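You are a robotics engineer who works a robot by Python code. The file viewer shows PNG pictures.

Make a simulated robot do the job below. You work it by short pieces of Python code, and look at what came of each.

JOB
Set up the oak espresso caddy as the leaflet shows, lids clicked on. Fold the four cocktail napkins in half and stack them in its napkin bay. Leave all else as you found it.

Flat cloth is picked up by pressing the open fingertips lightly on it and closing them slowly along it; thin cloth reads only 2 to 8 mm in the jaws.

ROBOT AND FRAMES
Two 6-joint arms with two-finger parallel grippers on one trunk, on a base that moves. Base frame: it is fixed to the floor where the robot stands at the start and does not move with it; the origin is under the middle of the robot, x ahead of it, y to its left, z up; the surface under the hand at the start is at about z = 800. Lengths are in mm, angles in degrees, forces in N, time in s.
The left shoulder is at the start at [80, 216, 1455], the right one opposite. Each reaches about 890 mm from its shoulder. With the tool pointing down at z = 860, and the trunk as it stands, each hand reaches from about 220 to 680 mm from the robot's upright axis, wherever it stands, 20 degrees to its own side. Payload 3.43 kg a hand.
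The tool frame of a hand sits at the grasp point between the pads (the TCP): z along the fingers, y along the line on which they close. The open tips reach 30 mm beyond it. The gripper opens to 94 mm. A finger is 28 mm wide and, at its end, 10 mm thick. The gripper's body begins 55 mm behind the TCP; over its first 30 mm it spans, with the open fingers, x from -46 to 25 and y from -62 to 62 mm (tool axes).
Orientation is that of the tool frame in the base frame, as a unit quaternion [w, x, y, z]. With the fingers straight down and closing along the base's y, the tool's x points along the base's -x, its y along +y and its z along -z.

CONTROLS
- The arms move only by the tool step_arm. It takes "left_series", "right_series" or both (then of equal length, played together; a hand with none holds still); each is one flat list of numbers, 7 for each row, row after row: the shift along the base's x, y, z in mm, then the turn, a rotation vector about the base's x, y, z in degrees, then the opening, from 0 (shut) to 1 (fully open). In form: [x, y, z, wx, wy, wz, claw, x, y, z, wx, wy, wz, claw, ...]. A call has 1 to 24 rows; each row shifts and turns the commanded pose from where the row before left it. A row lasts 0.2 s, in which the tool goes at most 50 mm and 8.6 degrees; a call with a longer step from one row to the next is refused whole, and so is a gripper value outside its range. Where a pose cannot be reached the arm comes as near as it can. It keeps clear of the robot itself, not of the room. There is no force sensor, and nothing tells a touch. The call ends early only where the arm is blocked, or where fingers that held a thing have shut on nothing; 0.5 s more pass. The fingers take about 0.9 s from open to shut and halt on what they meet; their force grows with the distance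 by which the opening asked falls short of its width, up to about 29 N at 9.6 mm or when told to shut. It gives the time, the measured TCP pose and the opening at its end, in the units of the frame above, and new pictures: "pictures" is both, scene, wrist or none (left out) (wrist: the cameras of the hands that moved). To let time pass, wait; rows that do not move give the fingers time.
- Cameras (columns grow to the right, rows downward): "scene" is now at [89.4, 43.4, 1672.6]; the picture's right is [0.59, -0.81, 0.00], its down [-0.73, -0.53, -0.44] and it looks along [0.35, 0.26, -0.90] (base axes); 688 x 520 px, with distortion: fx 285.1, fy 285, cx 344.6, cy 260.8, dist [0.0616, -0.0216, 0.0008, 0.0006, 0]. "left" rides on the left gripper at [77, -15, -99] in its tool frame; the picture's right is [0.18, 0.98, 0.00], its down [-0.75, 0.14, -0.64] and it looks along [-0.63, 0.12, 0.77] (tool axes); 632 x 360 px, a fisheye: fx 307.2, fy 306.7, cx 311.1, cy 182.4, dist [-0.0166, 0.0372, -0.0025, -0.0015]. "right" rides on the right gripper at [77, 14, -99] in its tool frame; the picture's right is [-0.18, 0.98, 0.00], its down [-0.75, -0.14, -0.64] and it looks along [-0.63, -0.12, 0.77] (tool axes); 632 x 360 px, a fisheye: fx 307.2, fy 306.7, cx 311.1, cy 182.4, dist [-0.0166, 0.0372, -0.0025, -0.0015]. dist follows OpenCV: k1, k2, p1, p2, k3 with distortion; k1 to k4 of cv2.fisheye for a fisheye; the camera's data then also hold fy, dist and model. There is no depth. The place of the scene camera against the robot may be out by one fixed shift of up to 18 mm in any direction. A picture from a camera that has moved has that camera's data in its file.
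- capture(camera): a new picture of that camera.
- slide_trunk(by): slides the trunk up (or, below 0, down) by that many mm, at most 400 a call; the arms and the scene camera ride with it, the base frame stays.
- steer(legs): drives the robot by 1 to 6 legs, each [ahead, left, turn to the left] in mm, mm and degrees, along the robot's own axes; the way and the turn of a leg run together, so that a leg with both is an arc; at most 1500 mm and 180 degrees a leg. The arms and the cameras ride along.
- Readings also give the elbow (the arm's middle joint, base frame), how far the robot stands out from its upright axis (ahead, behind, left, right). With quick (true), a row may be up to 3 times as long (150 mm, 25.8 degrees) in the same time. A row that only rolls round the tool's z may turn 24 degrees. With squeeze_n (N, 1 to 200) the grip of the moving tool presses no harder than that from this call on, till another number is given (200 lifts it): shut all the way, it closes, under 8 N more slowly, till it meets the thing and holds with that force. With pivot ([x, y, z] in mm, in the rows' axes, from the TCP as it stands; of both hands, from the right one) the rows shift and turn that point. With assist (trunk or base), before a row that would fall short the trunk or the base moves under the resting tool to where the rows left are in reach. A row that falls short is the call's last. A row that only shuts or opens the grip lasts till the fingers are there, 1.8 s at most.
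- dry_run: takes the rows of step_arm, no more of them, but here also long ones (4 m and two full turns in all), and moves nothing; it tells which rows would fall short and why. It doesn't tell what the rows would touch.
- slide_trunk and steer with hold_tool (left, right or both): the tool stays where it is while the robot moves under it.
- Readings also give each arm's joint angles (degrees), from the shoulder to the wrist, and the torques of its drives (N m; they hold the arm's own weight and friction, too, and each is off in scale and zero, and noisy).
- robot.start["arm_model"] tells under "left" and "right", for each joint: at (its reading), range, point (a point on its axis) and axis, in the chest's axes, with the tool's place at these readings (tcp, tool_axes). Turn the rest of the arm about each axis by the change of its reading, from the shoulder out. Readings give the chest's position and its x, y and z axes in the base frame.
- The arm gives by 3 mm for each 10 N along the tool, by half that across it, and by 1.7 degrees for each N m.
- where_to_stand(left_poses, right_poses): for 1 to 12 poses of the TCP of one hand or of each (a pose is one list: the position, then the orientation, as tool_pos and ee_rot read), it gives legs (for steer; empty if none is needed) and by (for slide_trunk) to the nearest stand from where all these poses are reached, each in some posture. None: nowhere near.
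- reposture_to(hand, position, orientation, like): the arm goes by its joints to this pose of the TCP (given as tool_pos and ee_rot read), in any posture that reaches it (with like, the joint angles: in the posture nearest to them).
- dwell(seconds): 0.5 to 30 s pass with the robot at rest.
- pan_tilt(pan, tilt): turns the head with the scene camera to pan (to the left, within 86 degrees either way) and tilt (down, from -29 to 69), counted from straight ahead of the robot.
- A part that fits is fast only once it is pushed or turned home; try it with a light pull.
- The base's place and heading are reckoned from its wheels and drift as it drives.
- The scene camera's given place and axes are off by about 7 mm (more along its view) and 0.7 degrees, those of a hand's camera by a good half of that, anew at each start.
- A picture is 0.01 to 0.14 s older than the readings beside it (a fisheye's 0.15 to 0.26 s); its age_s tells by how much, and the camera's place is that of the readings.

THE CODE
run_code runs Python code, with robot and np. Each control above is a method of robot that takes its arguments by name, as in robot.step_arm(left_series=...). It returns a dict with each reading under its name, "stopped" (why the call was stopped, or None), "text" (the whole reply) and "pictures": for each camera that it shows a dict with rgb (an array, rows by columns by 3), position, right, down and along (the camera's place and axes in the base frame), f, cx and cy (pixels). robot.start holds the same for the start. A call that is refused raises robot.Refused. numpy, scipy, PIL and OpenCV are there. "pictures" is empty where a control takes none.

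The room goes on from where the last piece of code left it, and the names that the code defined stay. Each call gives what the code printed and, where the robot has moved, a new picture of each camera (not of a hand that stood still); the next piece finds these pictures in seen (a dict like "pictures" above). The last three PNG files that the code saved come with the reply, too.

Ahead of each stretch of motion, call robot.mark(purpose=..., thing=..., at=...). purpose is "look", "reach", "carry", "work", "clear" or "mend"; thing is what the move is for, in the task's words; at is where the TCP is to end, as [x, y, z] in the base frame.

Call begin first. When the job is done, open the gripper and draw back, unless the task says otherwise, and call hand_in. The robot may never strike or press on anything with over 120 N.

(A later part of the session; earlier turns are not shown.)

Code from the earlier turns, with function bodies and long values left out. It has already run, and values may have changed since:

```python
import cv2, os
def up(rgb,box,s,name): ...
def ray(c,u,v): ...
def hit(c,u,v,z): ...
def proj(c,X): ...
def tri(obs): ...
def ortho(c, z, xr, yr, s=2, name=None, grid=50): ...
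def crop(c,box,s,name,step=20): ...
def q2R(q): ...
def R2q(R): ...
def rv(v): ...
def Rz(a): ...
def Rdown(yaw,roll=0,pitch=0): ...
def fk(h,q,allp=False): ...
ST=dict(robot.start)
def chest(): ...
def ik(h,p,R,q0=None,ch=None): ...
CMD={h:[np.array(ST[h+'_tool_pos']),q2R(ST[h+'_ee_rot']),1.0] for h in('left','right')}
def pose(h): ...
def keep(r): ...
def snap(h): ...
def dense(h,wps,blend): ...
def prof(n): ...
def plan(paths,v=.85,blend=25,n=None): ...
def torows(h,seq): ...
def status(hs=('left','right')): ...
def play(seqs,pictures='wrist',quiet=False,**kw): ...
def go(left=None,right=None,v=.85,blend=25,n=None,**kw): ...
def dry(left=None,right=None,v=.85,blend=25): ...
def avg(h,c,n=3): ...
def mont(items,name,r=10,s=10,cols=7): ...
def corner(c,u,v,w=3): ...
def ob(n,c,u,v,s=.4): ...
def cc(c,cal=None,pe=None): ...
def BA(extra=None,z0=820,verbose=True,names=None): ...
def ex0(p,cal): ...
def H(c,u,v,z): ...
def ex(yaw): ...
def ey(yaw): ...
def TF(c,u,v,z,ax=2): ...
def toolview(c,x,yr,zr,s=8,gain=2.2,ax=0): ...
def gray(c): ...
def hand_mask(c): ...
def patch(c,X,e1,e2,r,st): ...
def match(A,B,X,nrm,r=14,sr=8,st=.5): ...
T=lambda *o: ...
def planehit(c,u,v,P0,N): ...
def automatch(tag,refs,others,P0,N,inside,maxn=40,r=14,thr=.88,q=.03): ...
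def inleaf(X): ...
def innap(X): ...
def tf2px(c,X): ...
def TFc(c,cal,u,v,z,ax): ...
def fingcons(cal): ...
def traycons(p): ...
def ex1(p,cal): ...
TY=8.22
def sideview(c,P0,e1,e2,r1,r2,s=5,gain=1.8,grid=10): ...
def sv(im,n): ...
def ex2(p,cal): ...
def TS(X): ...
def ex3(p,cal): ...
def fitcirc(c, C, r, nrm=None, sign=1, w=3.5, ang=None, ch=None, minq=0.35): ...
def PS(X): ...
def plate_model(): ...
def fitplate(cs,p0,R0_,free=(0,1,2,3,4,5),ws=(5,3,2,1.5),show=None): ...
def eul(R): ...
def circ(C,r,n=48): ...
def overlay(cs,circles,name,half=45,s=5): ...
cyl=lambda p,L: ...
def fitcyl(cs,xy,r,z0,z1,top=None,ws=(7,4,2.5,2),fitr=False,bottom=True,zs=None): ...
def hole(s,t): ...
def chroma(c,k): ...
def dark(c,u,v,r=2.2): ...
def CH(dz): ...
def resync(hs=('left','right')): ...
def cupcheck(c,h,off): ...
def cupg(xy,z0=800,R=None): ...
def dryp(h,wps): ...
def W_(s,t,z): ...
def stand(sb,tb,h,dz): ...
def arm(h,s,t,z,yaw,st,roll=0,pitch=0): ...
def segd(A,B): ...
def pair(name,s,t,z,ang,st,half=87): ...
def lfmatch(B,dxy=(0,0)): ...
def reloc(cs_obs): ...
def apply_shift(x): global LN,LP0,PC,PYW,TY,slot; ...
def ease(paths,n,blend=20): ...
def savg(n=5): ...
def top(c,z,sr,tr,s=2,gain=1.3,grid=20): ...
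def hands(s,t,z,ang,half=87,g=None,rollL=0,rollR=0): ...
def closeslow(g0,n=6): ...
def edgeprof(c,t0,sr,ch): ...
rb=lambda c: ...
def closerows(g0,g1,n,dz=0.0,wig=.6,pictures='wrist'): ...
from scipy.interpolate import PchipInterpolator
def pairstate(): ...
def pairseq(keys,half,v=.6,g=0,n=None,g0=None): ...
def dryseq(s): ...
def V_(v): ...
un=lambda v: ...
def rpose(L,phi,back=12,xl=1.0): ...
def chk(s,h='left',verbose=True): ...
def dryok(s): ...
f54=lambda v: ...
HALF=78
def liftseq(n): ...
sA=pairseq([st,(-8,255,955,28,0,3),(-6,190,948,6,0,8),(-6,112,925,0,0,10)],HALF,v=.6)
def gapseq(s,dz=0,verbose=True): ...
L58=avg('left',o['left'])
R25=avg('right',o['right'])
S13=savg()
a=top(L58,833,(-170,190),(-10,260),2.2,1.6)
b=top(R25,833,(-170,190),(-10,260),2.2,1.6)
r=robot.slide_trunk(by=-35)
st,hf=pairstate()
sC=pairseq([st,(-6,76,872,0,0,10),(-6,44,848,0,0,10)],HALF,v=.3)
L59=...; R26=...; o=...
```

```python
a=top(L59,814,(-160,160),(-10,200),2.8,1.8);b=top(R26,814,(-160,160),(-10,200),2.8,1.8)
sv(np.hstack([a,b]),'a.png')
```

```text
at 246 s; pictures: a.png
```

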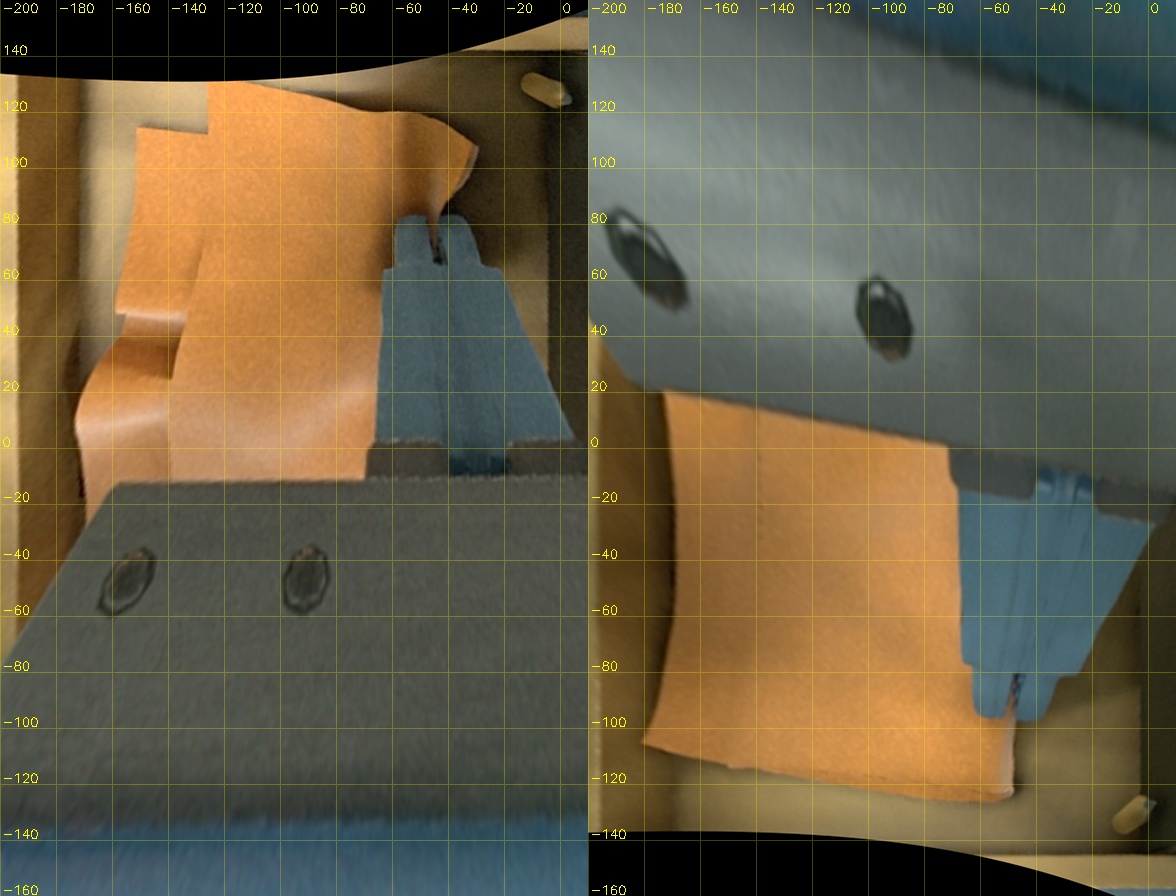

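```python
eL=(W_(73,42,847),Rdown(TY+3-180),0);eR=(W_(-85.5,30,847),Rdown(TY+3),0)
s=plan({'left':[eL],'right':[eR]},.3,n=5)
print(gapseq(s))
if dryok(s):
    robot.mark(purpose='carry',thing='orange napkin',at=[float(x) for x in eR[0]])
    play(s,pictures=None)
    g=15/94
    s={'left':[(eL[0],eL[1],g)],'right':[(eR[0],eR[1],g)]}
    for i,(dz,dt) in enumerate([(4,-2),(14,-5),(30,-5),(48,0),(60,8),(66,12)]):
        s['left'].append((W_(73,42+dt,847+dz),eL[1],g));s['right'].append((W_(-85.5,30+dt*(.4 if dt<0 else 1),847+dz),eR[1],g))
    print(gapseq(s,verbose=False))
    if dryok(s):
        robot.mark(purpose='clear',thing='orange napkin',at=[float(x) for x in s['right'][-1][0]])
        o=play(s);L60=avg('left',o['left']);R27=avg('right',o['right'])
        a=top(L60,814,(-160,160),(-10,200),2.8,1.8);b=top(R27,814,(-160,160),(-10,200),2.8,1.8)
        sv(np.hstack([a,b]),'a.png')
```

```text
[ 72.  44. 848.] [-84.  42. 848.] 132 [  37.  -79. -138.] 0.0 [112. -99.   4.] 0.0
[ 72.  43. 848.] [-85.  39. 848.] 129 [  36.  -79. -137.] 0.0 [112. -99.   4.] 0.0
[ 73.  43. 847.] [-85.  35. 847.] 125 [  36.  -78. -136.] 0.0 [ 112. -100.    4.] 0.0
[ 73.  42. 847.] [-85.  31. 847.] 122 [  35.  -78. -135.] 0.0 [ 112. -100.    4.] 0.0
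[ 73.  42. 847.] [-86.  30. 847.] 120 [  35.  -78. -135.] 0.0 [ 112. -100.    4.] 0.0
120.49519263473293
5 rows: every row is in reach
left [458.9 547.5 848.7] err [-0.3  0.6  1.7] rot err [ 0.1 -0.1  0.1] gap 2.1 q [-41.3, 42.3, 0.0, 36.5, -0.1, -78.8, -134.8]
right [303.6 512.9 847. ] err [-0.3  0.   0. ] rot err [ 0.  -0.2 -0. ] gap 1.9 q [-7.7, -12.7, 0.0, 112.7, 0.1, -99.8, 3.9]
113.50228117824392
7 rows: every row is in reach
left [456.9 559.  912.5] err [-0.6  0.2 -0.5] rot err [0.1 0.  0.1] gap 15.1 q [-40.4, 36.9, 0.0, 58.0, -0.1, -94.9, -135.7]
right [301.4 524.5 913. ] err [-0.9 -0.3  0. ] rot err [ 0.  -0.2 -0. ] gap 14.9 q [-10.3, -10.8, 0.0, 123.0, 0.0, -112.0, 6.5]
at 250 s; pictures: scene, right, left, a.png
```

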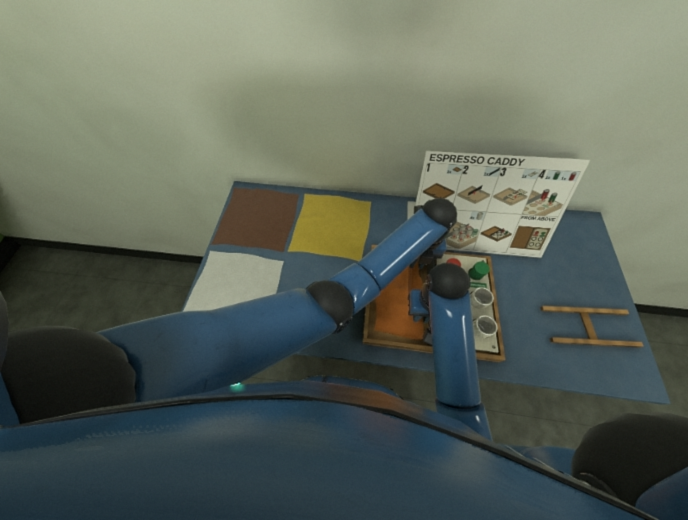

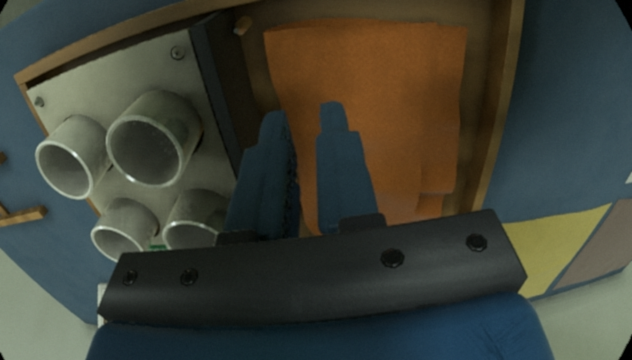

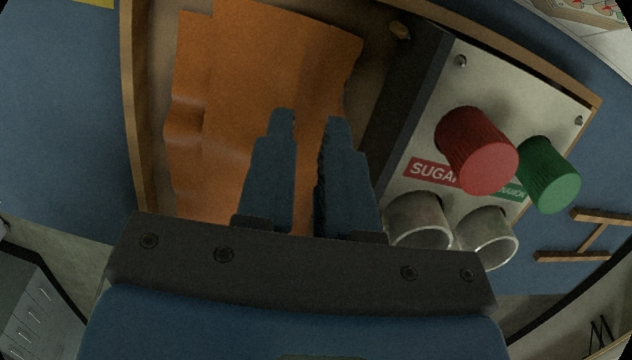

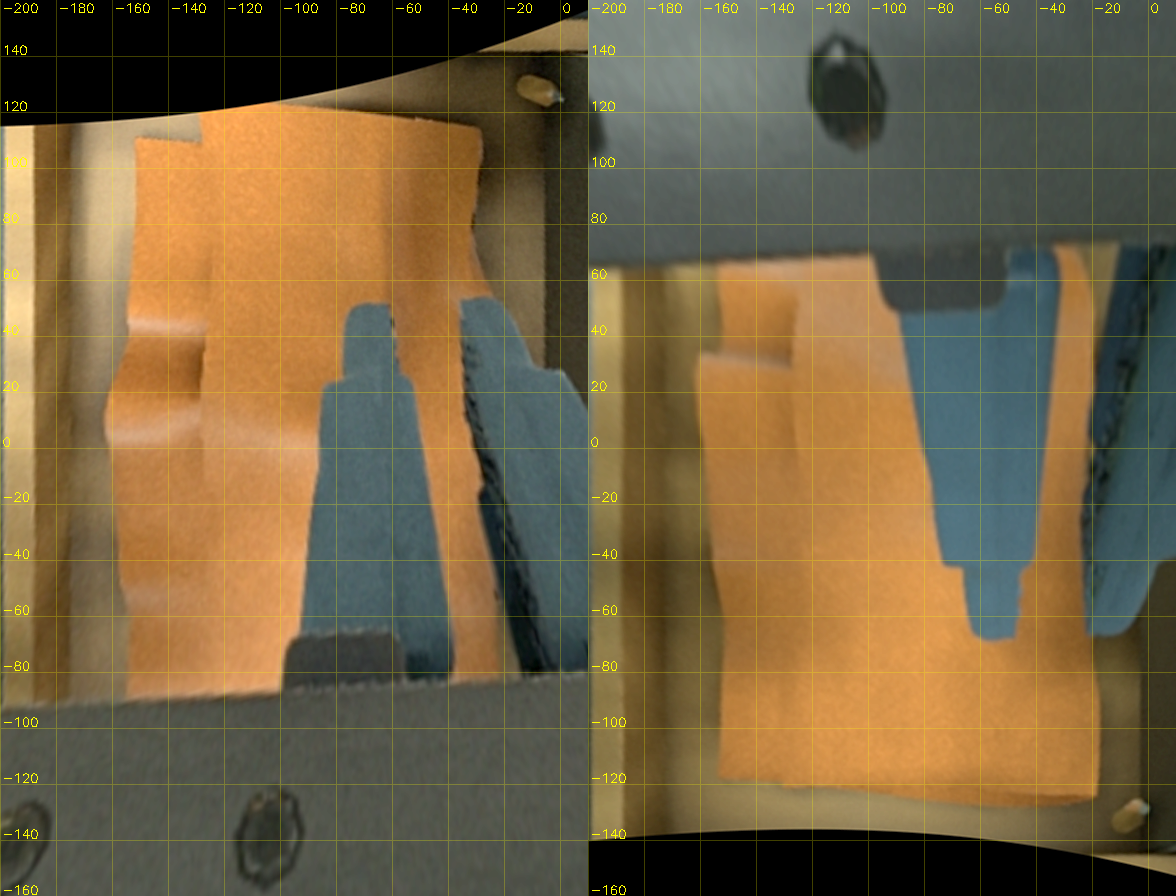

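```python
S15=savg()
sv(top(S15,801,(-220,420),(150,760),1.7,1.2,40),'a.png')
cp,cR=chest();print(TS(cp),np.degrees(np.arctan2(cR[1,0],cR[0,0]))-TY)
def tst(s,t,z,ang,dzs,half=89,rl=0,rr=0):
    a,b=hands(s,t,z,ang,half,0,rl,rr)
    for dz in dzs:
        ch=(np.array([cp[0],cp[1],1455+dz]),cR)
        qa,ea=ik('left',a[0],a[1],[0,30,0,60,0,-90,-90],ch);qb,eb=ik('right',b[0],b[1],[-20,30,0,60,0,-90,-60],ch)
        print((s,t,z),dz,'L',np.round(qa[[0,1,3,5,6]]),ea,'R',np.round(qb[[0,1,3,5,6]]),eb)
tst(224,330,829,87,(-140,-160,-180,-200,-240))
tst(224,330,875,87,(-160,-180,-200))
tst(-53,590,829,90,(-60,-100,-140,-160))
```

```text
[-436.9  212.9 1395. ] -0.7949008572290772
(224, 330, 829) -140 L [ -0.  41.  50. -91. -92.] 0.0 R [-24.  60.  12. -72. -64.] 3.5
(224, 330, 829) -160 L [ -0.  40.  55. -95. -92.] 0.0 R [-24.  57.  23. -80. -64.] 0.0
(224, 330, 829) -180 L [ -0.  40.  58. -99. -92.] 0.0 R [-24.  54.  32. -86. -64.] 0.0
(224, 330, 829) -200 L [  -0.   41.   61. -102.  -92.] 0.0 R [-24.  53.  38. -91. -64.] 0.0
(224, 330, 829) -240 L [  -0.   42.   66. -108.  -92.] 0.0 R [-24.  52.  46. -99. -64.] 0.0
(224, 330, 875) -160 L [  -0.   41.   62. -103.  -92.] 0.0 R [-24.  53.  40. -92. -64.] 0.0
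(224, 330, 875) -180 L [  -0.   41.   65. -106.  -92.] 0.0 R [-24.  52.  44. -96. -64.] 0.0
(224, 330, 875) -200 L [  -0.   42.   67. -109.  -92.] 0.0 R [ -24.   52.   47. -100.  -64.] 0.0
(-53, 590, 829) -60 L [  41.    6.   90.  -96. -130.] 0.0 R [-59.  52.  12. -64. -31.] 6.1
(-53, 590, 829) -100 L [  41.    6.   97. -103. -130.] 0.0 R [-59.  46.  33. -79. -31.] 0.0
(-53, 590, 829) -140 L [  41.    7.  103. -110. -130.] 0.0 R [-59.  43.  46. -89. -31.] 0.0
(-53, 590, 829) -160 L [  41.    8.  106. -113. -130.] 0.0 R [-59.  42.  51. -93. -31.] 0.0
at 250 s; pictures: a.png
```

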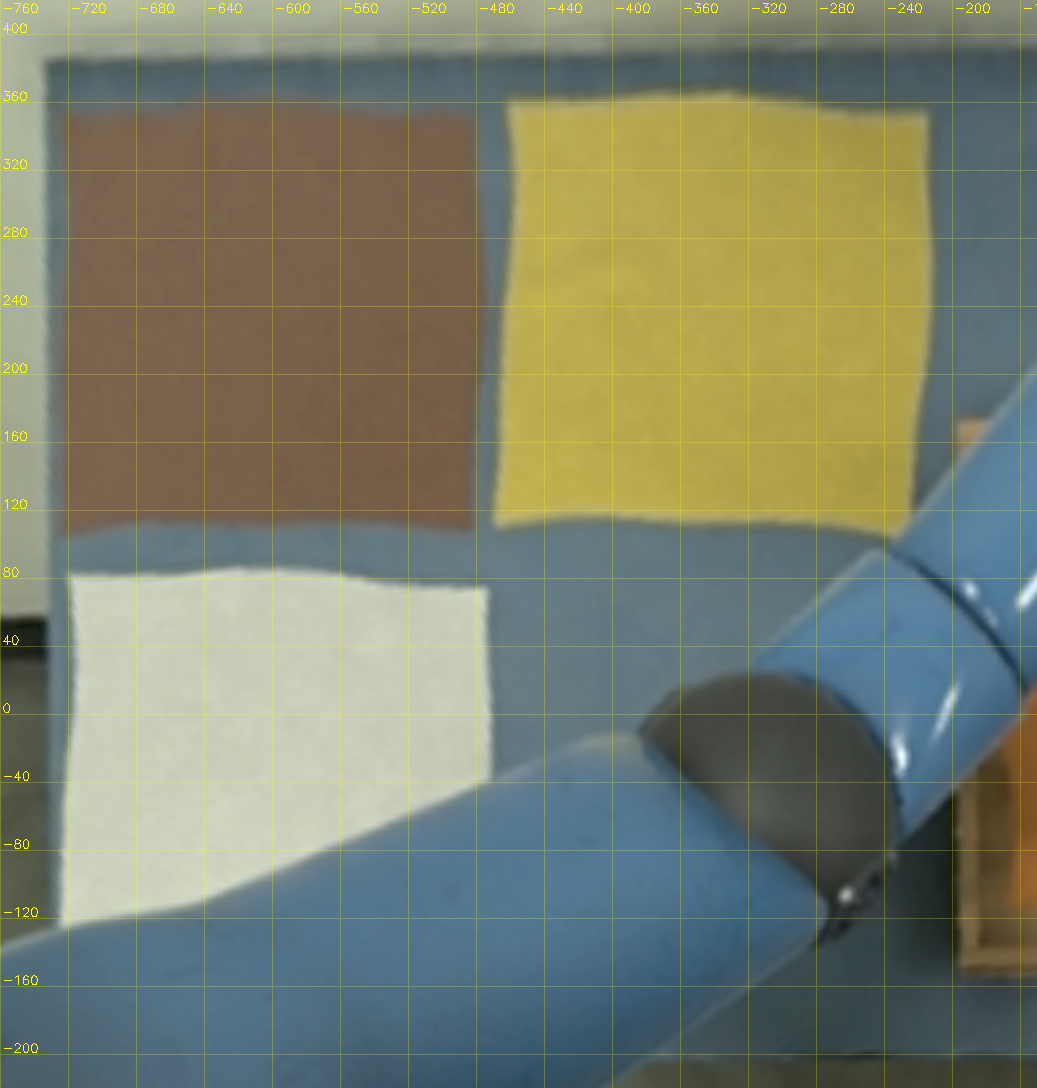

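```python
def swing(keys,half0,half1,g0,g1,v=.8,n=None):
    # pair path from the present commanded pose, with changing spacing and opening
    K=np.array([list(k)+[0]*(6-len(k)) for k in keys],float);d=np.diff(K,axis=0)
    c=np.maximum.reduce([(np.linalg.norm(d[:,:3],axis=1)+np.abs(np.radians(d[:,3]))*half1*.7)/50,np.abs(d[:,3])/8.6,np.abs(d[:,4:]).max(1)/8.6,np.full(len(d),1e-3)])
    cum=np.r_[0,np.cumsum(c)];F=PchipInterpolator(cum,K)
    if n is None:
        n=1
        while prof(n)[1]*cum[-1]>v: n+=1
    out={'left':[],'right':[]}
    for u in prof(n)[0]:
        k=F(u*cum[-1]);w=min(1,u*2);wg=np.clip((u-.2)/.5,0,1)
        a,b=hands(k[0],k[1],k[2],k[3],half0+(half1-half0)*w,g0+(g1-g0)*wg,k[4],k[5]);out['left'].append(a);out['right'].append(b)
    return out
st,hf=pairstate();print(st,hf)
GO=61/94
s=swing([st,(35,185,935,30),(140,295,975,68),(224,330,992,88)],hf,89,15/94,GO,.8)
print(gapseq(s))
if dryok(s):
    robot.mark(purpose='reach',thing='yellow napkin',at=[float(x) for x in W_(222,241,830)])
    o=play(s);L61=avg('left',o['left']);R28=avg('right',o['right'])
    a=top(L61,801,(80,390),(180,480),1.9,1.3);b=top(R28,801,(80,390),(180,480),1.9,1.3)
    sv(np.hstack([a,b]),'a.png');S16=savg();crop(S16,(300,220,520,380),5,'c.png')
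```

```text
[ -6.3  48.  913.    4.3   0.    0. ] 79.47680479234177
[ 76.  71. 915.] [-84.  53. 915.] 115 [  62.  -97. -134.] 0.0 [ 122. -113.    5.] 0.0
[ 81. 105. 918.] [-78.  74. 918.] 120 [  68. -100. -133.] 0.0 [ 121. -113.    5.] 0.0
[ 89. 146. 923.] [-69.  98. 923.] 125 [  74. -102. -131.] 0.0 [ 120. -114.    3.] 0.0
[ 98. 184. 928.] [-57. 120. 928.] 130 [  78. -105. -129.] 0.0 [ 117. -115.   -0.] 0.4
[107. 219. 933.] [-44. 138. 933.] 138 [  81. -106. -127.] 0.0 [ 115. -115.   -4.] 2.2
[116. 251. 939.] [-27. 153. 939.] 145 [  82. -108. -125.] 0.0 [ 112. -115.   -9.] 3.7
[127. 282. 946.] [ -7. 166. 946.] 152 [  83. -109. -122.] 0.0 [ 108. -115.  -15.] 4.6
[137. 310. 954.] [ 18. 179. 954.] 158 [  83. -110. -119.] 0.0 [ 104. -115.  -22.] 4.3
[149. 336. 961.] [ 45. 191. 961.] 162 [  83. -110. -115.] 0.0 [  98. -115.  -29.] 2.2
[161. 358. 968.] [ 75. 202. 968.] 166 [  81. -111. -111.] 0.0 [  91. -114.  -36.] 0.0
[173. 378. 975.] [107. 213. 975.] 171 [  79. -110. -107.] 0.0 [  83. -112.  -43.] 0.0
[189. 394. 981.] [142. 223. 981.] 174 [  76. -110. -102.] 0.0 [  74. -109.  -50.] 0.0
[207. 408. 987.] [180. 232. 987.] 177 [  71. -108.  -97.] 0.0 [  61. -104.  -58.] 0.0
[221. 416. 990.] [208. 238. 990.] 178 [  67. -107.  -93.] 0.0 [ 49. -98. -63.] 0.0
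[227. 419. 992.] [221. 241. 992.] 178 [  65. -106.  -91.] 0.0 [ 42. -95. -65.] 0.0
115.47683572044984
15 rows: right hand would fall short: row 6 (row 6: joint 5 at its end (1 is at the shoulder); short by 23.0 mm and 6.0 degrees; the last pose is in reach with the trunk moved by -50.0 mm; with assist the robot looks for a place from which the rows are in reach)
at 250 s; pictures: scene
```

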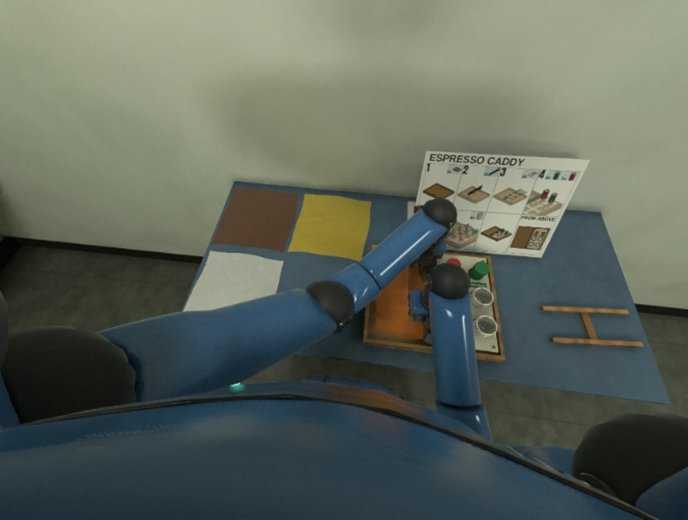

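```python
s=swing([st,(40,185,917,30),(140,292,955,68),(224,330,990,88)],hf,89,15/94,GO,.8)
print(gapseq(s))
if dryok(s):
    robot.mark(purpose='reach',thing='yellow napkin',at=[float(x) for x in W_(222,241,830)])
    o=play(s);L61=avg('left',o['left']);R28=avg('right',o['right'])
    a=top(L61,801,(80,390),(180,480),1.9,1.3);b=top(R28,801,(80,390),(180,480),1.9,1.3)
    sv(np.hstack([a,b]),'a.png');S16=savg();crop(S16,(300,220,520,380),5,'c.png')
```

```text
[ 76.  71. 913.] [-83.  53. 913.] 115 [  61.  -96. -134.] 0.0 [ 122. -112.    5.] 0.0
[ 83. 106. 913.] [-76.  75. 913.] 119 [  67.  -99. -133.] 0.0 [ 120. -113.    5.] 0.0
[ 93. 147. 914.] [-66.  99. 914.] 125 [  72. -101. -131.] 0.0 [ 118. -113.    3.] 0.0
[102. 185. 915.] [-53. 121. 915.] 130 [  75. -102. -130.] 0.0 [ 115. -113.   -0.] 0.0
[112. 220. 917.] [-38. 138. 917.] 136 [  77. -103. -127.] 0.0 [ 111. -113.   -5.] 0.0
[122. 252. 919.] [-21. 153. 919.] 143 [  78. -104. -125.] 0.0 [ 108. -112.  -10.] 0.0
[132. 283. 924.] [ -1. 165. 924.] 150 [  79. -105. -122.] 0.0 [ 104. -112.  -16.] 0.0
[142. 310. 930.] [ 23. 177. 930.] 157 [  79. -105. -118.] 0.0 [  99. -112.  -23.] 0.0
[152. 335. 938.] [ 50. 189. 938.] 162 [  79. -106. -115.] 0.0 [  94. -112.  -30.] 0.0
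[163. 357. 947.] [ 79. 200. 947.] 167 [  78. -107. -110.] 0.0 [  88. -111.  -37.] 0.0
[174. 376. 956.] [110. 210. 956.] 171 [  76. -107. -106.] 0.0 [  81. -109.  -44.] 0.0
[189. 393. 966.] [144. 221. 966.] 175 [  74. -107. -101.] 0.0 [  72. -106.  -51.] 0.0
[207. 407. 977.] [181. 231. 977.] 177 [  70. -107.  -96.] 0.0 [  60. -102.  -58.] 0.0
[221. 416. 986.] [209. 238. 986.] 178 [  66. -106.  -93.] 0.0 [ 48. -97. -63.] 0.0
[227. 419. 990.] [221. 241. 990.] 178 [  65. -106.  -91.] 0.0 [ 42. -95. -65.] 0.0
115.38222085086961
15 rows: every row is in reach
left [557.9 941.8 989.8] err [-1.3  0.1 -0.2] rot err [-0.1 -0.3 -0. ] gap 60.9 q [0.1, 40.5, 0.0, 65.4, 0.3, -105.6, -91.2]
right [577.5 763.5 990.5] err [-0.4 -1.2  0.5] rot err [0.3 0.  0.3] gap 60.9 q [-23.5, 52.4, 0.0, 42.9, 0.3, -95.2, -65.5]
at 253 s; pictures: scene, right, left, a.png, c.png
```

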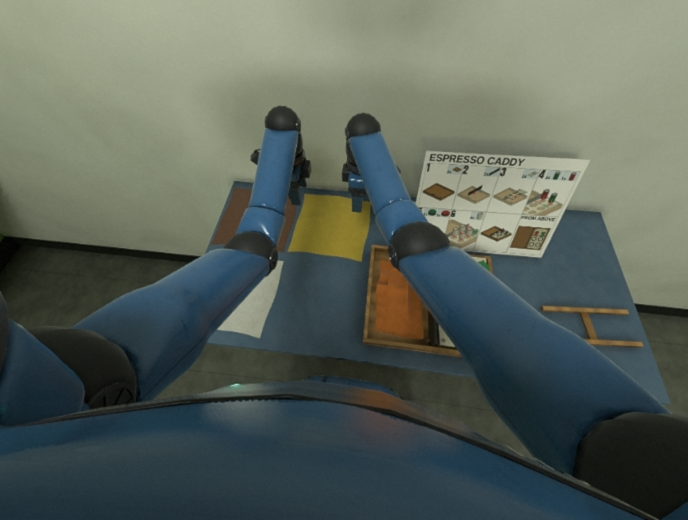

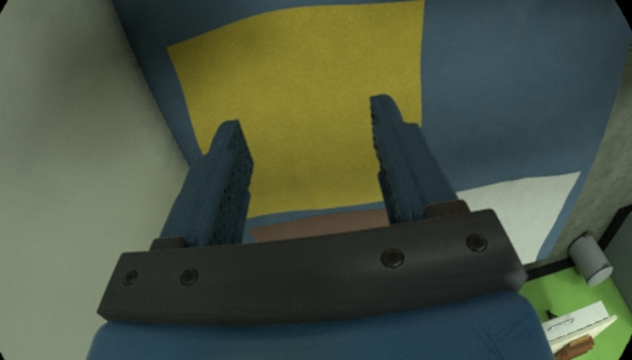

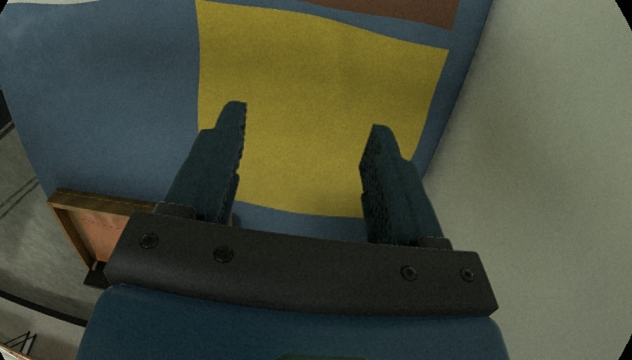

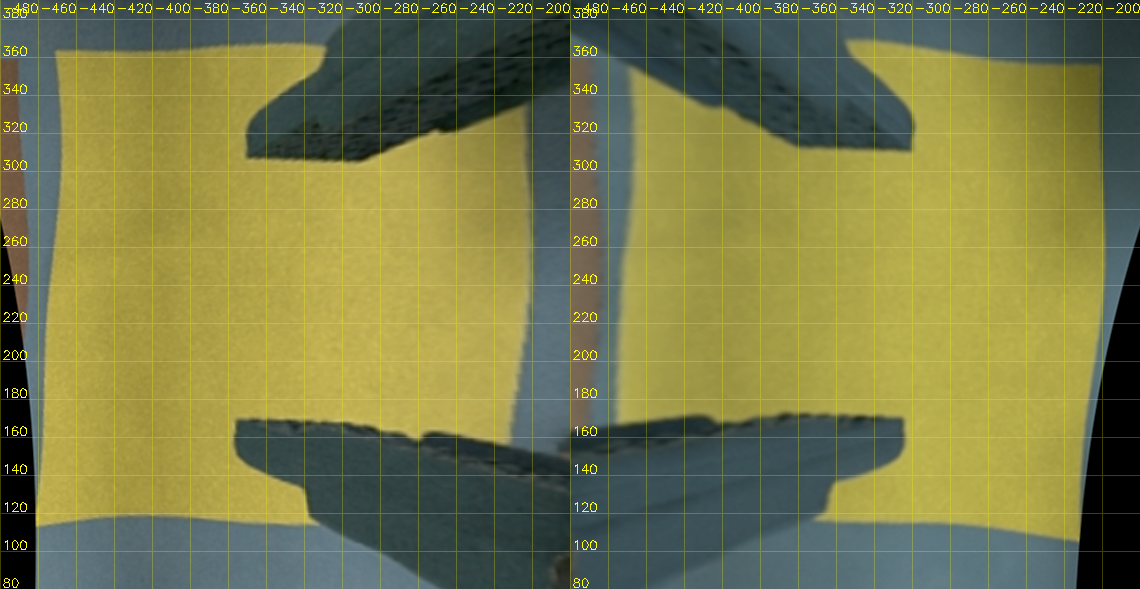

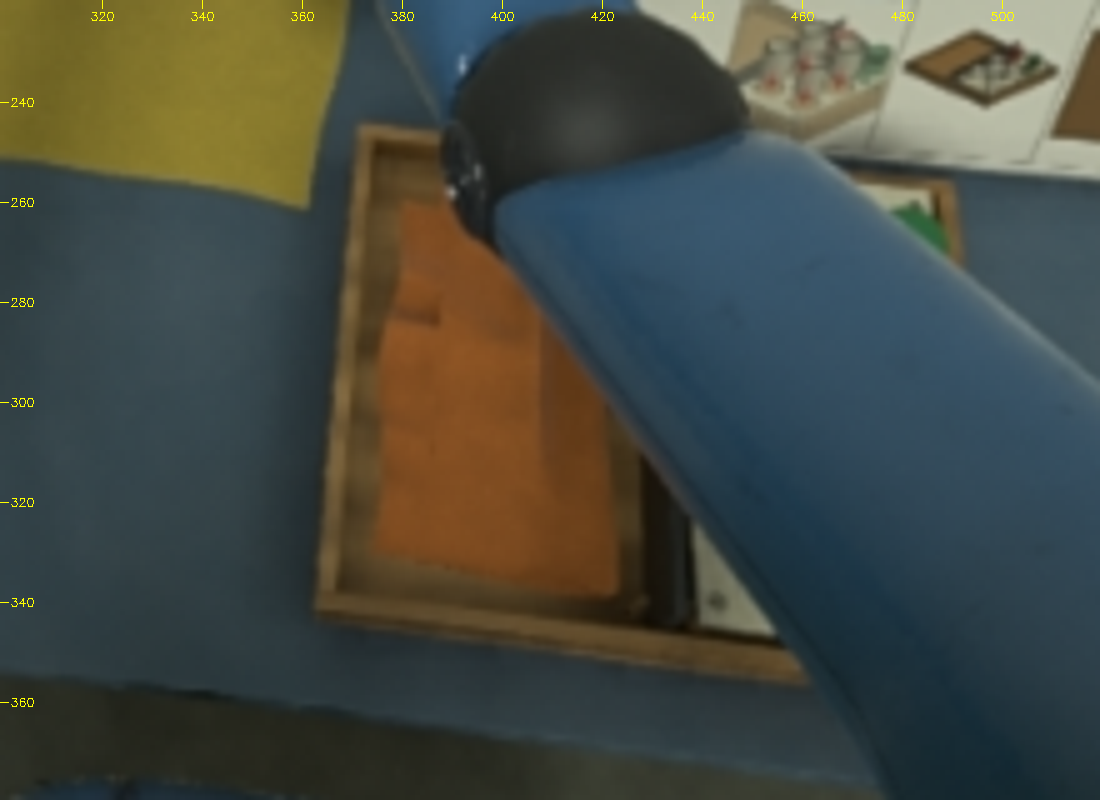

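```python
def edge(c,p0,p1,z=801.5):
    n=int(np.hypot(p1[0]-p0[0],p1[1]-p0[1])*4);P=np.linspace(p0,p1,n);dd=un(np.array(p1,float)-p0);nn=np.array([-dd[1],dd[0]]);pr=0
    for o in (-3,-1.5,0,1.5,3):
        uv=proj(cc(c),np.array([W_(a+nn[0]*o,b+nn[1]*o,z) for a,b in P])).astype(np.float32)
        pr=pr+cv2.remap(c['rgb'].astype(np.float32),uv[:,:1].copy(),uv[:,1:].copy(),cv2.INTER_LINEAR)[:,0]/5
    pr=cv2.GaussianBlur(pr,(1,0),sigmaX=.01,sigmaY=4) if False else __import__('scipy.ndimage').ndimage.gaussian_filter1d(pr,4,axis=0)
    g=np.linalg.norm(np.gradient(pr,axis=0),axis=1);i=g.argmax();return P[i].round(1),round(float(g[i]),2)
for t in (405,420,432): print('L',t,edge(L61,(105,t),(130,t)),edge(L61,(352,t),(376,t)))
for t in (225,237,250): print('R',t,edge(R28,(97,t),(122,t)),edge(R28,(345,t),(370,t)))
print(edge(L61,(230,444),(230,464)),edge(R28,(230,444),(230,464)),edge(R28,(222,190),(222,215)),edge(L61,(222,190),(222,215)))
```

```text
L 405 (array([119.1, 405. ]), 5.37) (array([362.9, 405. ]), 5.22)
L 420 (array([118.4, 420. ]), 5.7) (array([362.9, 420. ]), 5.5)
L 432 (array([117.4, 432. ]), 6.35) (array([363.1, 432. ]), 5.18)
R 225 (array([107.4, 225. ]), 5.39) (array([356.1, 225. ]), 3.46)
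R 237 (array([109.4, 237. ]), 5.63) (array([356.4, 237. ]), 3.72)
R 250 (array([111.6, 250. ]), 5.86) (array([357.6, 250. ]), 4.24)
(array([230. , 455.1]), 7.17) (array([230. , 453.1]), 3.77) (array([222. , 193.8]), 10.28) (array([222. , 203.1]), 4.65)
at 253 s; pictures: none, as the robot has not moved
```

```python
robot.mark(purpose='reach',thing='yellow napkin',at=[float(x) for x in W_(221.7,237,829.5)])
r=robot.slide_trunk(by=-120);keep(r);resync();status()
HALF=91.8;PC=(225.6,328.7,87.5)
a,b=hands(PC[0],PC[1],829.6,PC[2],HALF,GO);a1,b1=hands(PC[0],PC[1],840,PC[2],HALF,GO)
s=plan({'left':[a1,a],'right':[b1,b]},.25,blend=5)
if dryok(s):
    o=play(s);L62=avg('left',o['left']);R29=avg('right',o['right'])
    print(ST.keys())
    crop(L62,(100,0,560,260),2,'a.png');crop(R29,(100,0,560,260),2,'b.png')
```

```text
left [558.5 941.9 870.4] err [0. 0. 0.] rot err [-0.1 -0.3 -0. ] gap 60.9 q [0.1, 40.6, 0.0, 65.4, 0.3, -105.6, -91.3]
right [577.1 764.4 870.4] err [0. 0. 0.] rot err [0.3 0.  0.1] gap 60.9 q [-23.6, 52.3, 0.0, 43.0, 0.3, -95.2, -65.4]
5 rows: every row is in reach
left [561.3 943.3 831.5] err [-0.1 -0.2  1.9] rot err [-0.2 -0.2 -0.1] gap 60.9 q [0.1, 40.6, 0.0, 58.1, 0.2, -98.5, -91.9]
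right [579.1 760.7 831.2] err [-0.  -0.   1.6] rot err [ 0.2 -0.1  0.1] gap 60.7 q [-23.2, 54.0, 0.0, 32.4, 0.2, -86.3, -65.3]
dict_keys(['stopped', 'text', 't', 'left_tool_pos', 'left_ee_rot', 'left_finger_gap', 'left_joint angles', 'left_joint torques', 'left_elbow', 'right_tool_pos', 'right_ee_rot', 'right_finger_gap', 'right_joint angles', 'right_joint torques', 'right_elbow', 'trunk travel left (down, up)', 'robot x, y, heading', 'stands out', 'chest position', 'chest axes', 'head pan, tilt', 'pictures', 'arm_model', "left joints allow a turn about the tool's z of", "right joints allow a turn about the tool's z of", 'taken', 'left hand out of reach, approached as far as the arm can', 'stopped in row 6 (left hand)', 'stopped in row 5 (left hand)', 'stopped in row 6 (right hand)', 'stopped in row 7 (left hand)'])
at 257 s; pictures: scene, right, left, a.png, b.png
```

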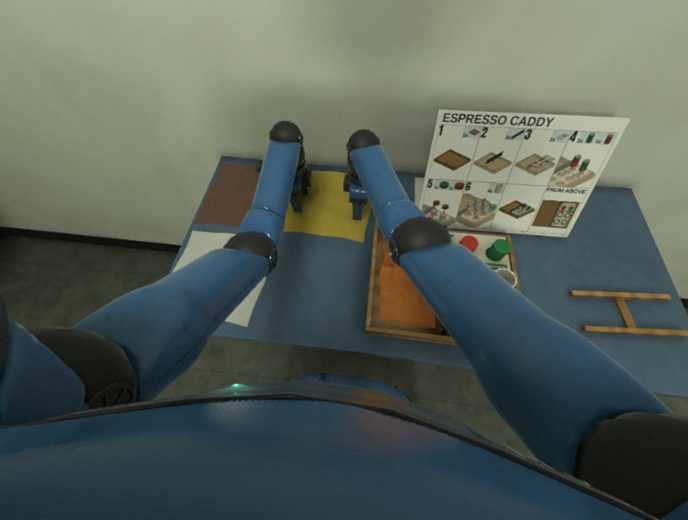

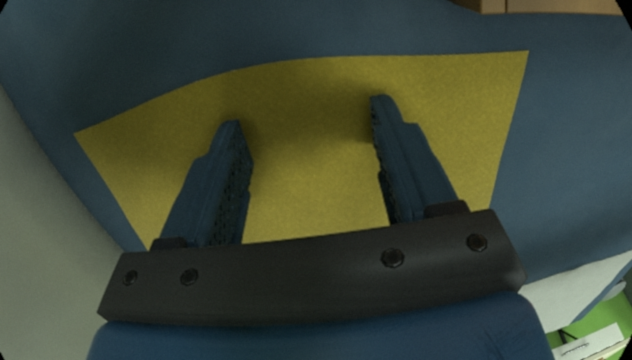

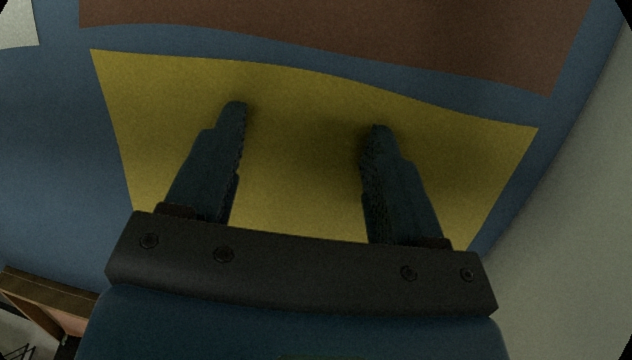

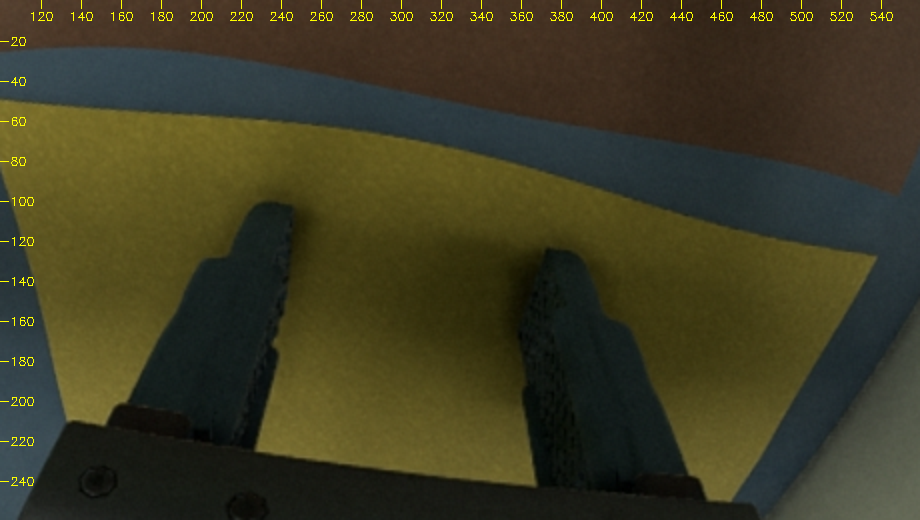

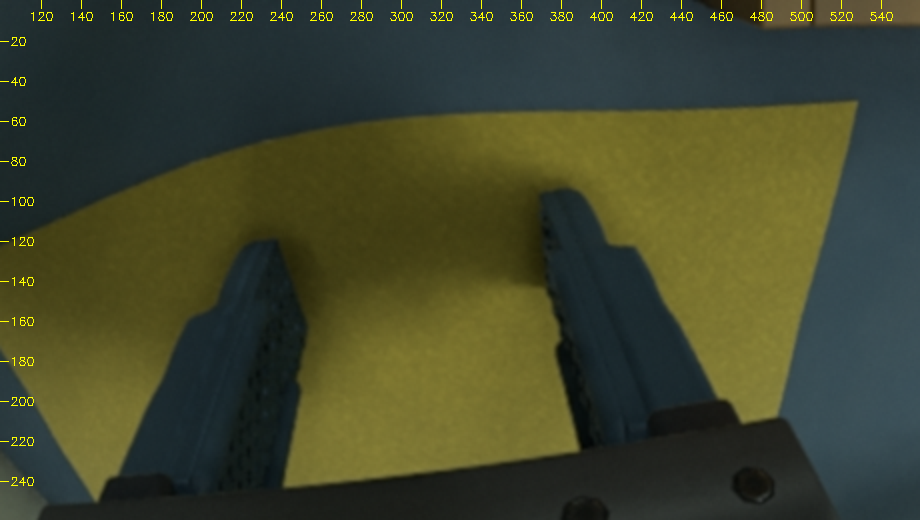

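```python
robot.mark(purpose='work',thing='fold the yellow napkin',at=[float(x) for x in CMD['right'][0]])
o=closerows(GO,20/94,3,wig=0);L63=avg('left',o['left']);R30=avg('right',o['right'])
crop(L63,(160,0,460,240),3.2,'a.png');crop(R30,(160,0,460,240),3.2,'b.png')
```

```text
left [560.9 943.1 831.4] err [-0.5 -0.4  1.8] rot err [ 0.2 -0.1 -0.1] gap 19.7 q [0.0, 40.6, 0.0, 58.1, -0.2, -98.6, -91.9]
right [578.8 761.1 831.1] err [-0.3  0.4  1.5] rot err [ 0.2 -0.1  0.1] gap 19.3 q [-23.2, 54.0, 0.0, 32.5, 0.1, -86.3, -65.1]
took 2.8000000000000114
at 259 s; pictures: scene, right, left, a.png, b.png
```

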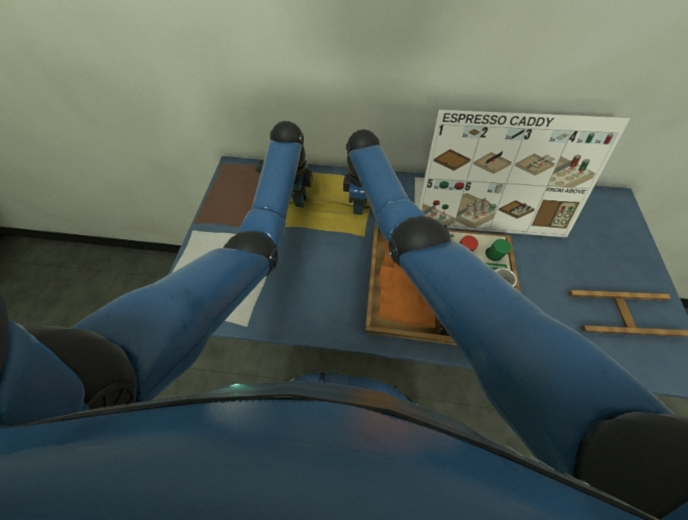

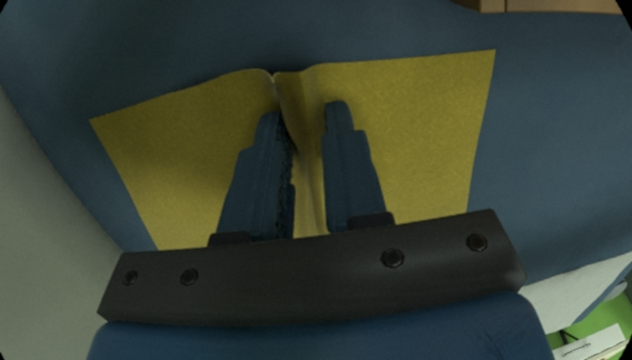

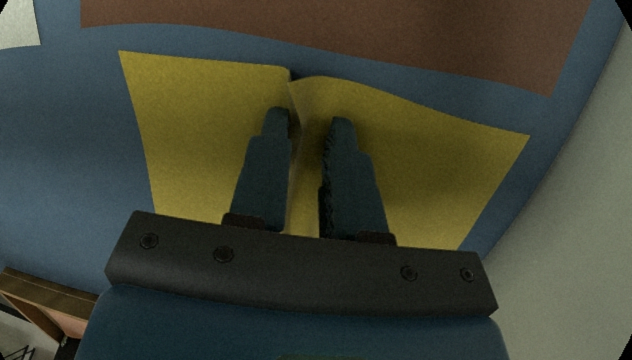

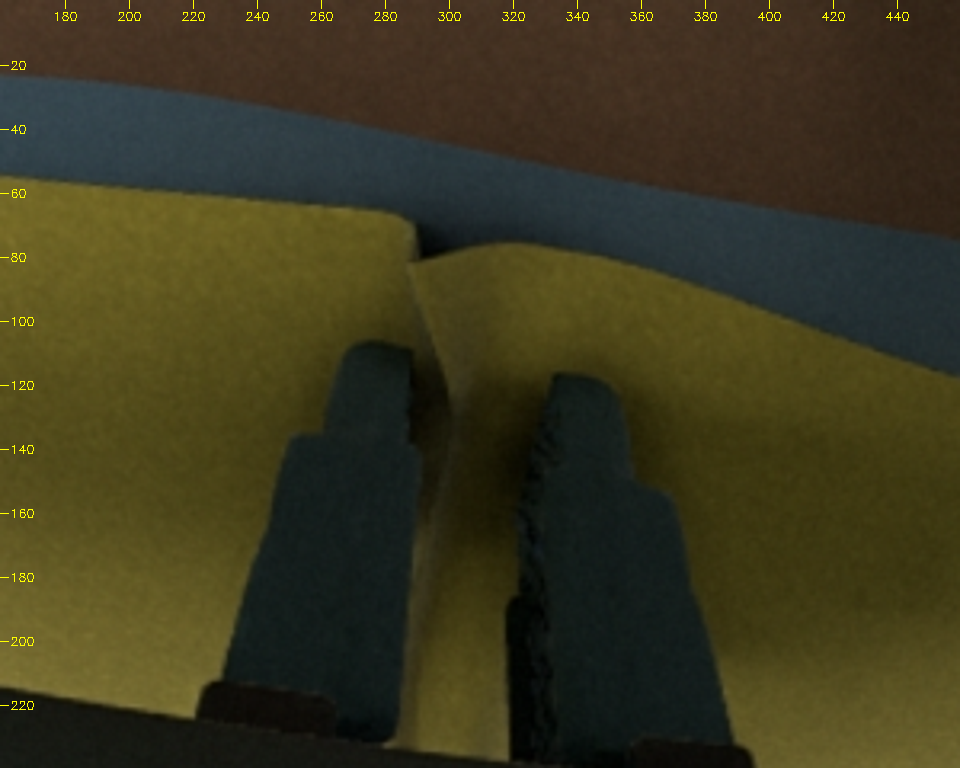

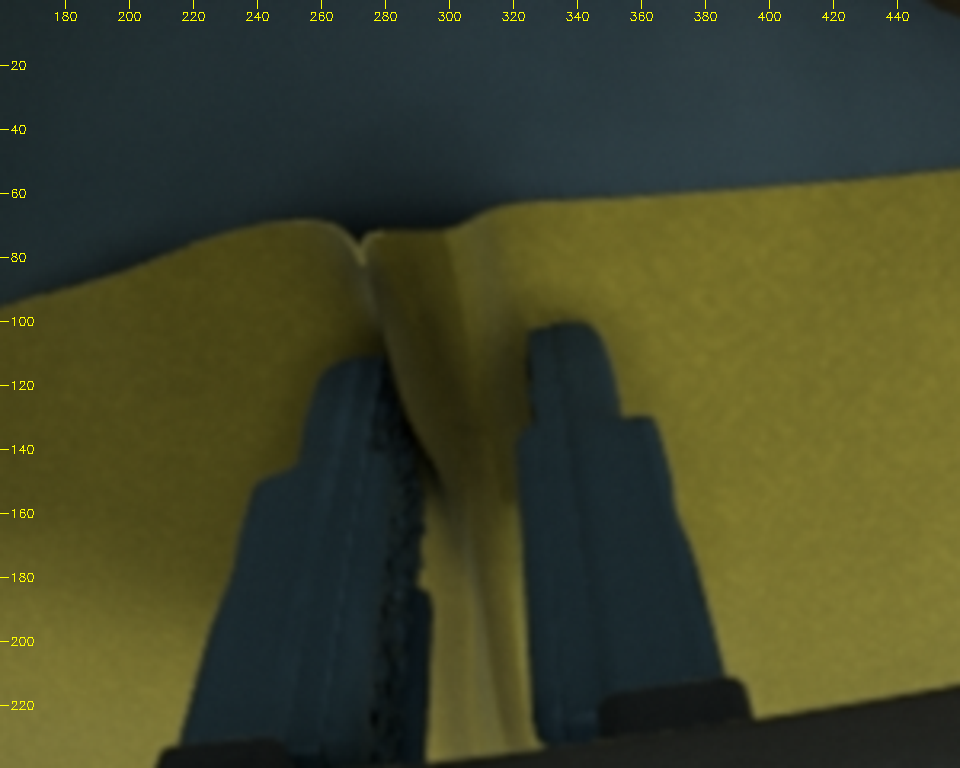

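```python
a=top(L63,812,(160,290),(330,470),4.2,1.9,10);b=top(R30,812,(160,290),(190,330),4.2,1.9,10)
sv(np.hstack([a,b]),'a.png')
a=top(L63,801.5,(100,380),(330,480),3,1.5);b=top(R30,801.5,(100,380),(180,330),3,1.5)
sv(np.hstack([a,b]),'b.png')
S17=savg();crop(S17,(275,160,385,245),9,'c.png',10)
```

```text
at 259 s; pictures: a.png, b.png, c.png
```

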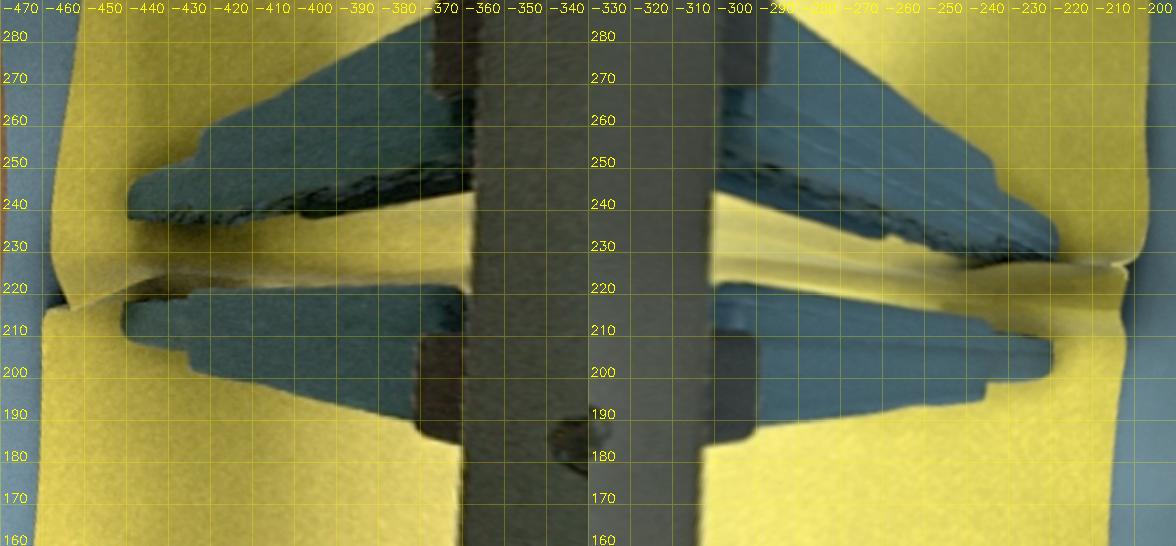

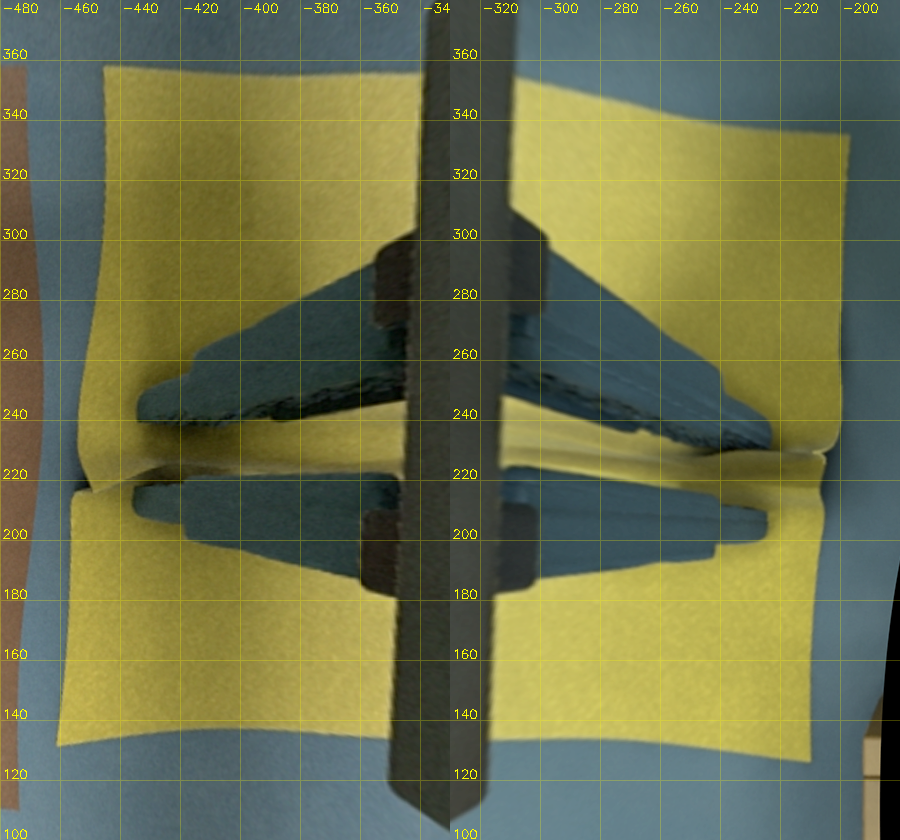

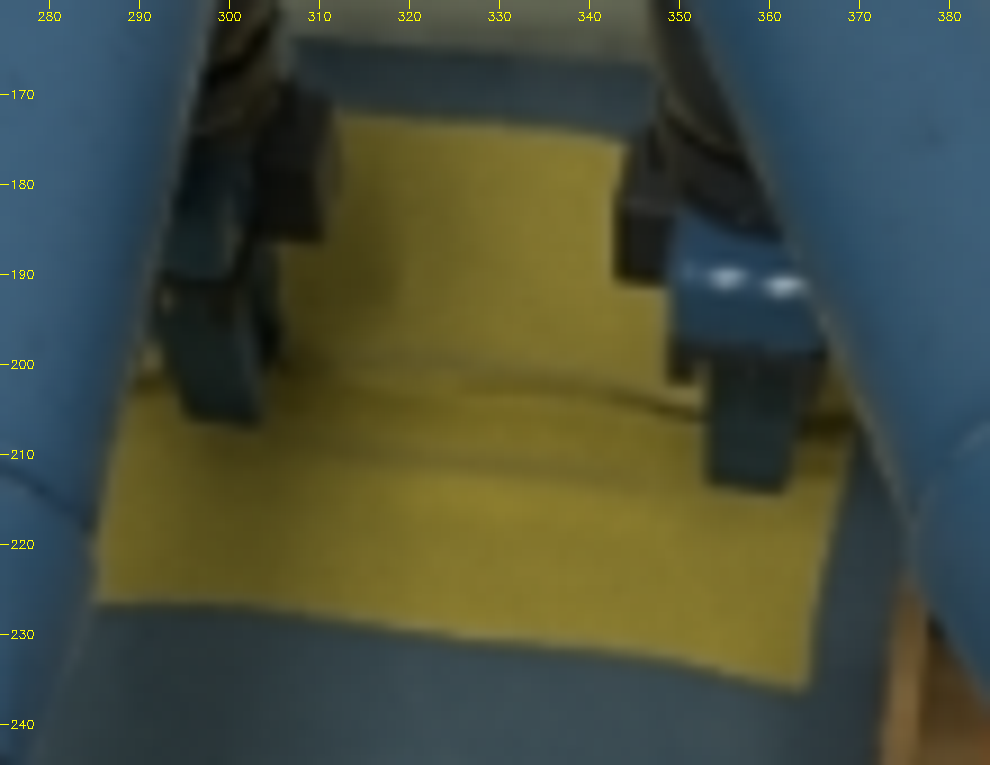

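```python
def pinch(z1=834.5):
    s={}
    for h in('left','right'):
        p,R,g=CMD[h];p2=np.array([p[0],p[1],z1])
        s[h]=[(p,R,11/94),((p+p2)/2,R,8/94),(p2,R,4/94),(p2,R,0.)]
    return play(s)
o=pinch();L64=avg('left',o['left']);R31=avg('right',o['right'])
crop(L64,(160,0,460,240),3.2,'a.png');crop(R31,(160,0,460,240),3.2,'b.png')
```

```text
left [561.9 943.3 834.4] err [ 0.5 -0.2 -0.1] rot err [ 0.2  0.  -0.1] gap 1.9 q [0.0, 40.8, 0.0, 58.5, -0.2, -99.3, -91.9]
right [579.5 761.1 834.3] err [ 0.4  0.4 -0.2] rot err [ 0.2 -0.1 -0.1] gap 2.3 q [-23.2, 53.4, 0.0, 34.3, 0.1, -87.5, -65.0]
at 262 s; pictures: scene, right, left, a.png, b.png
```

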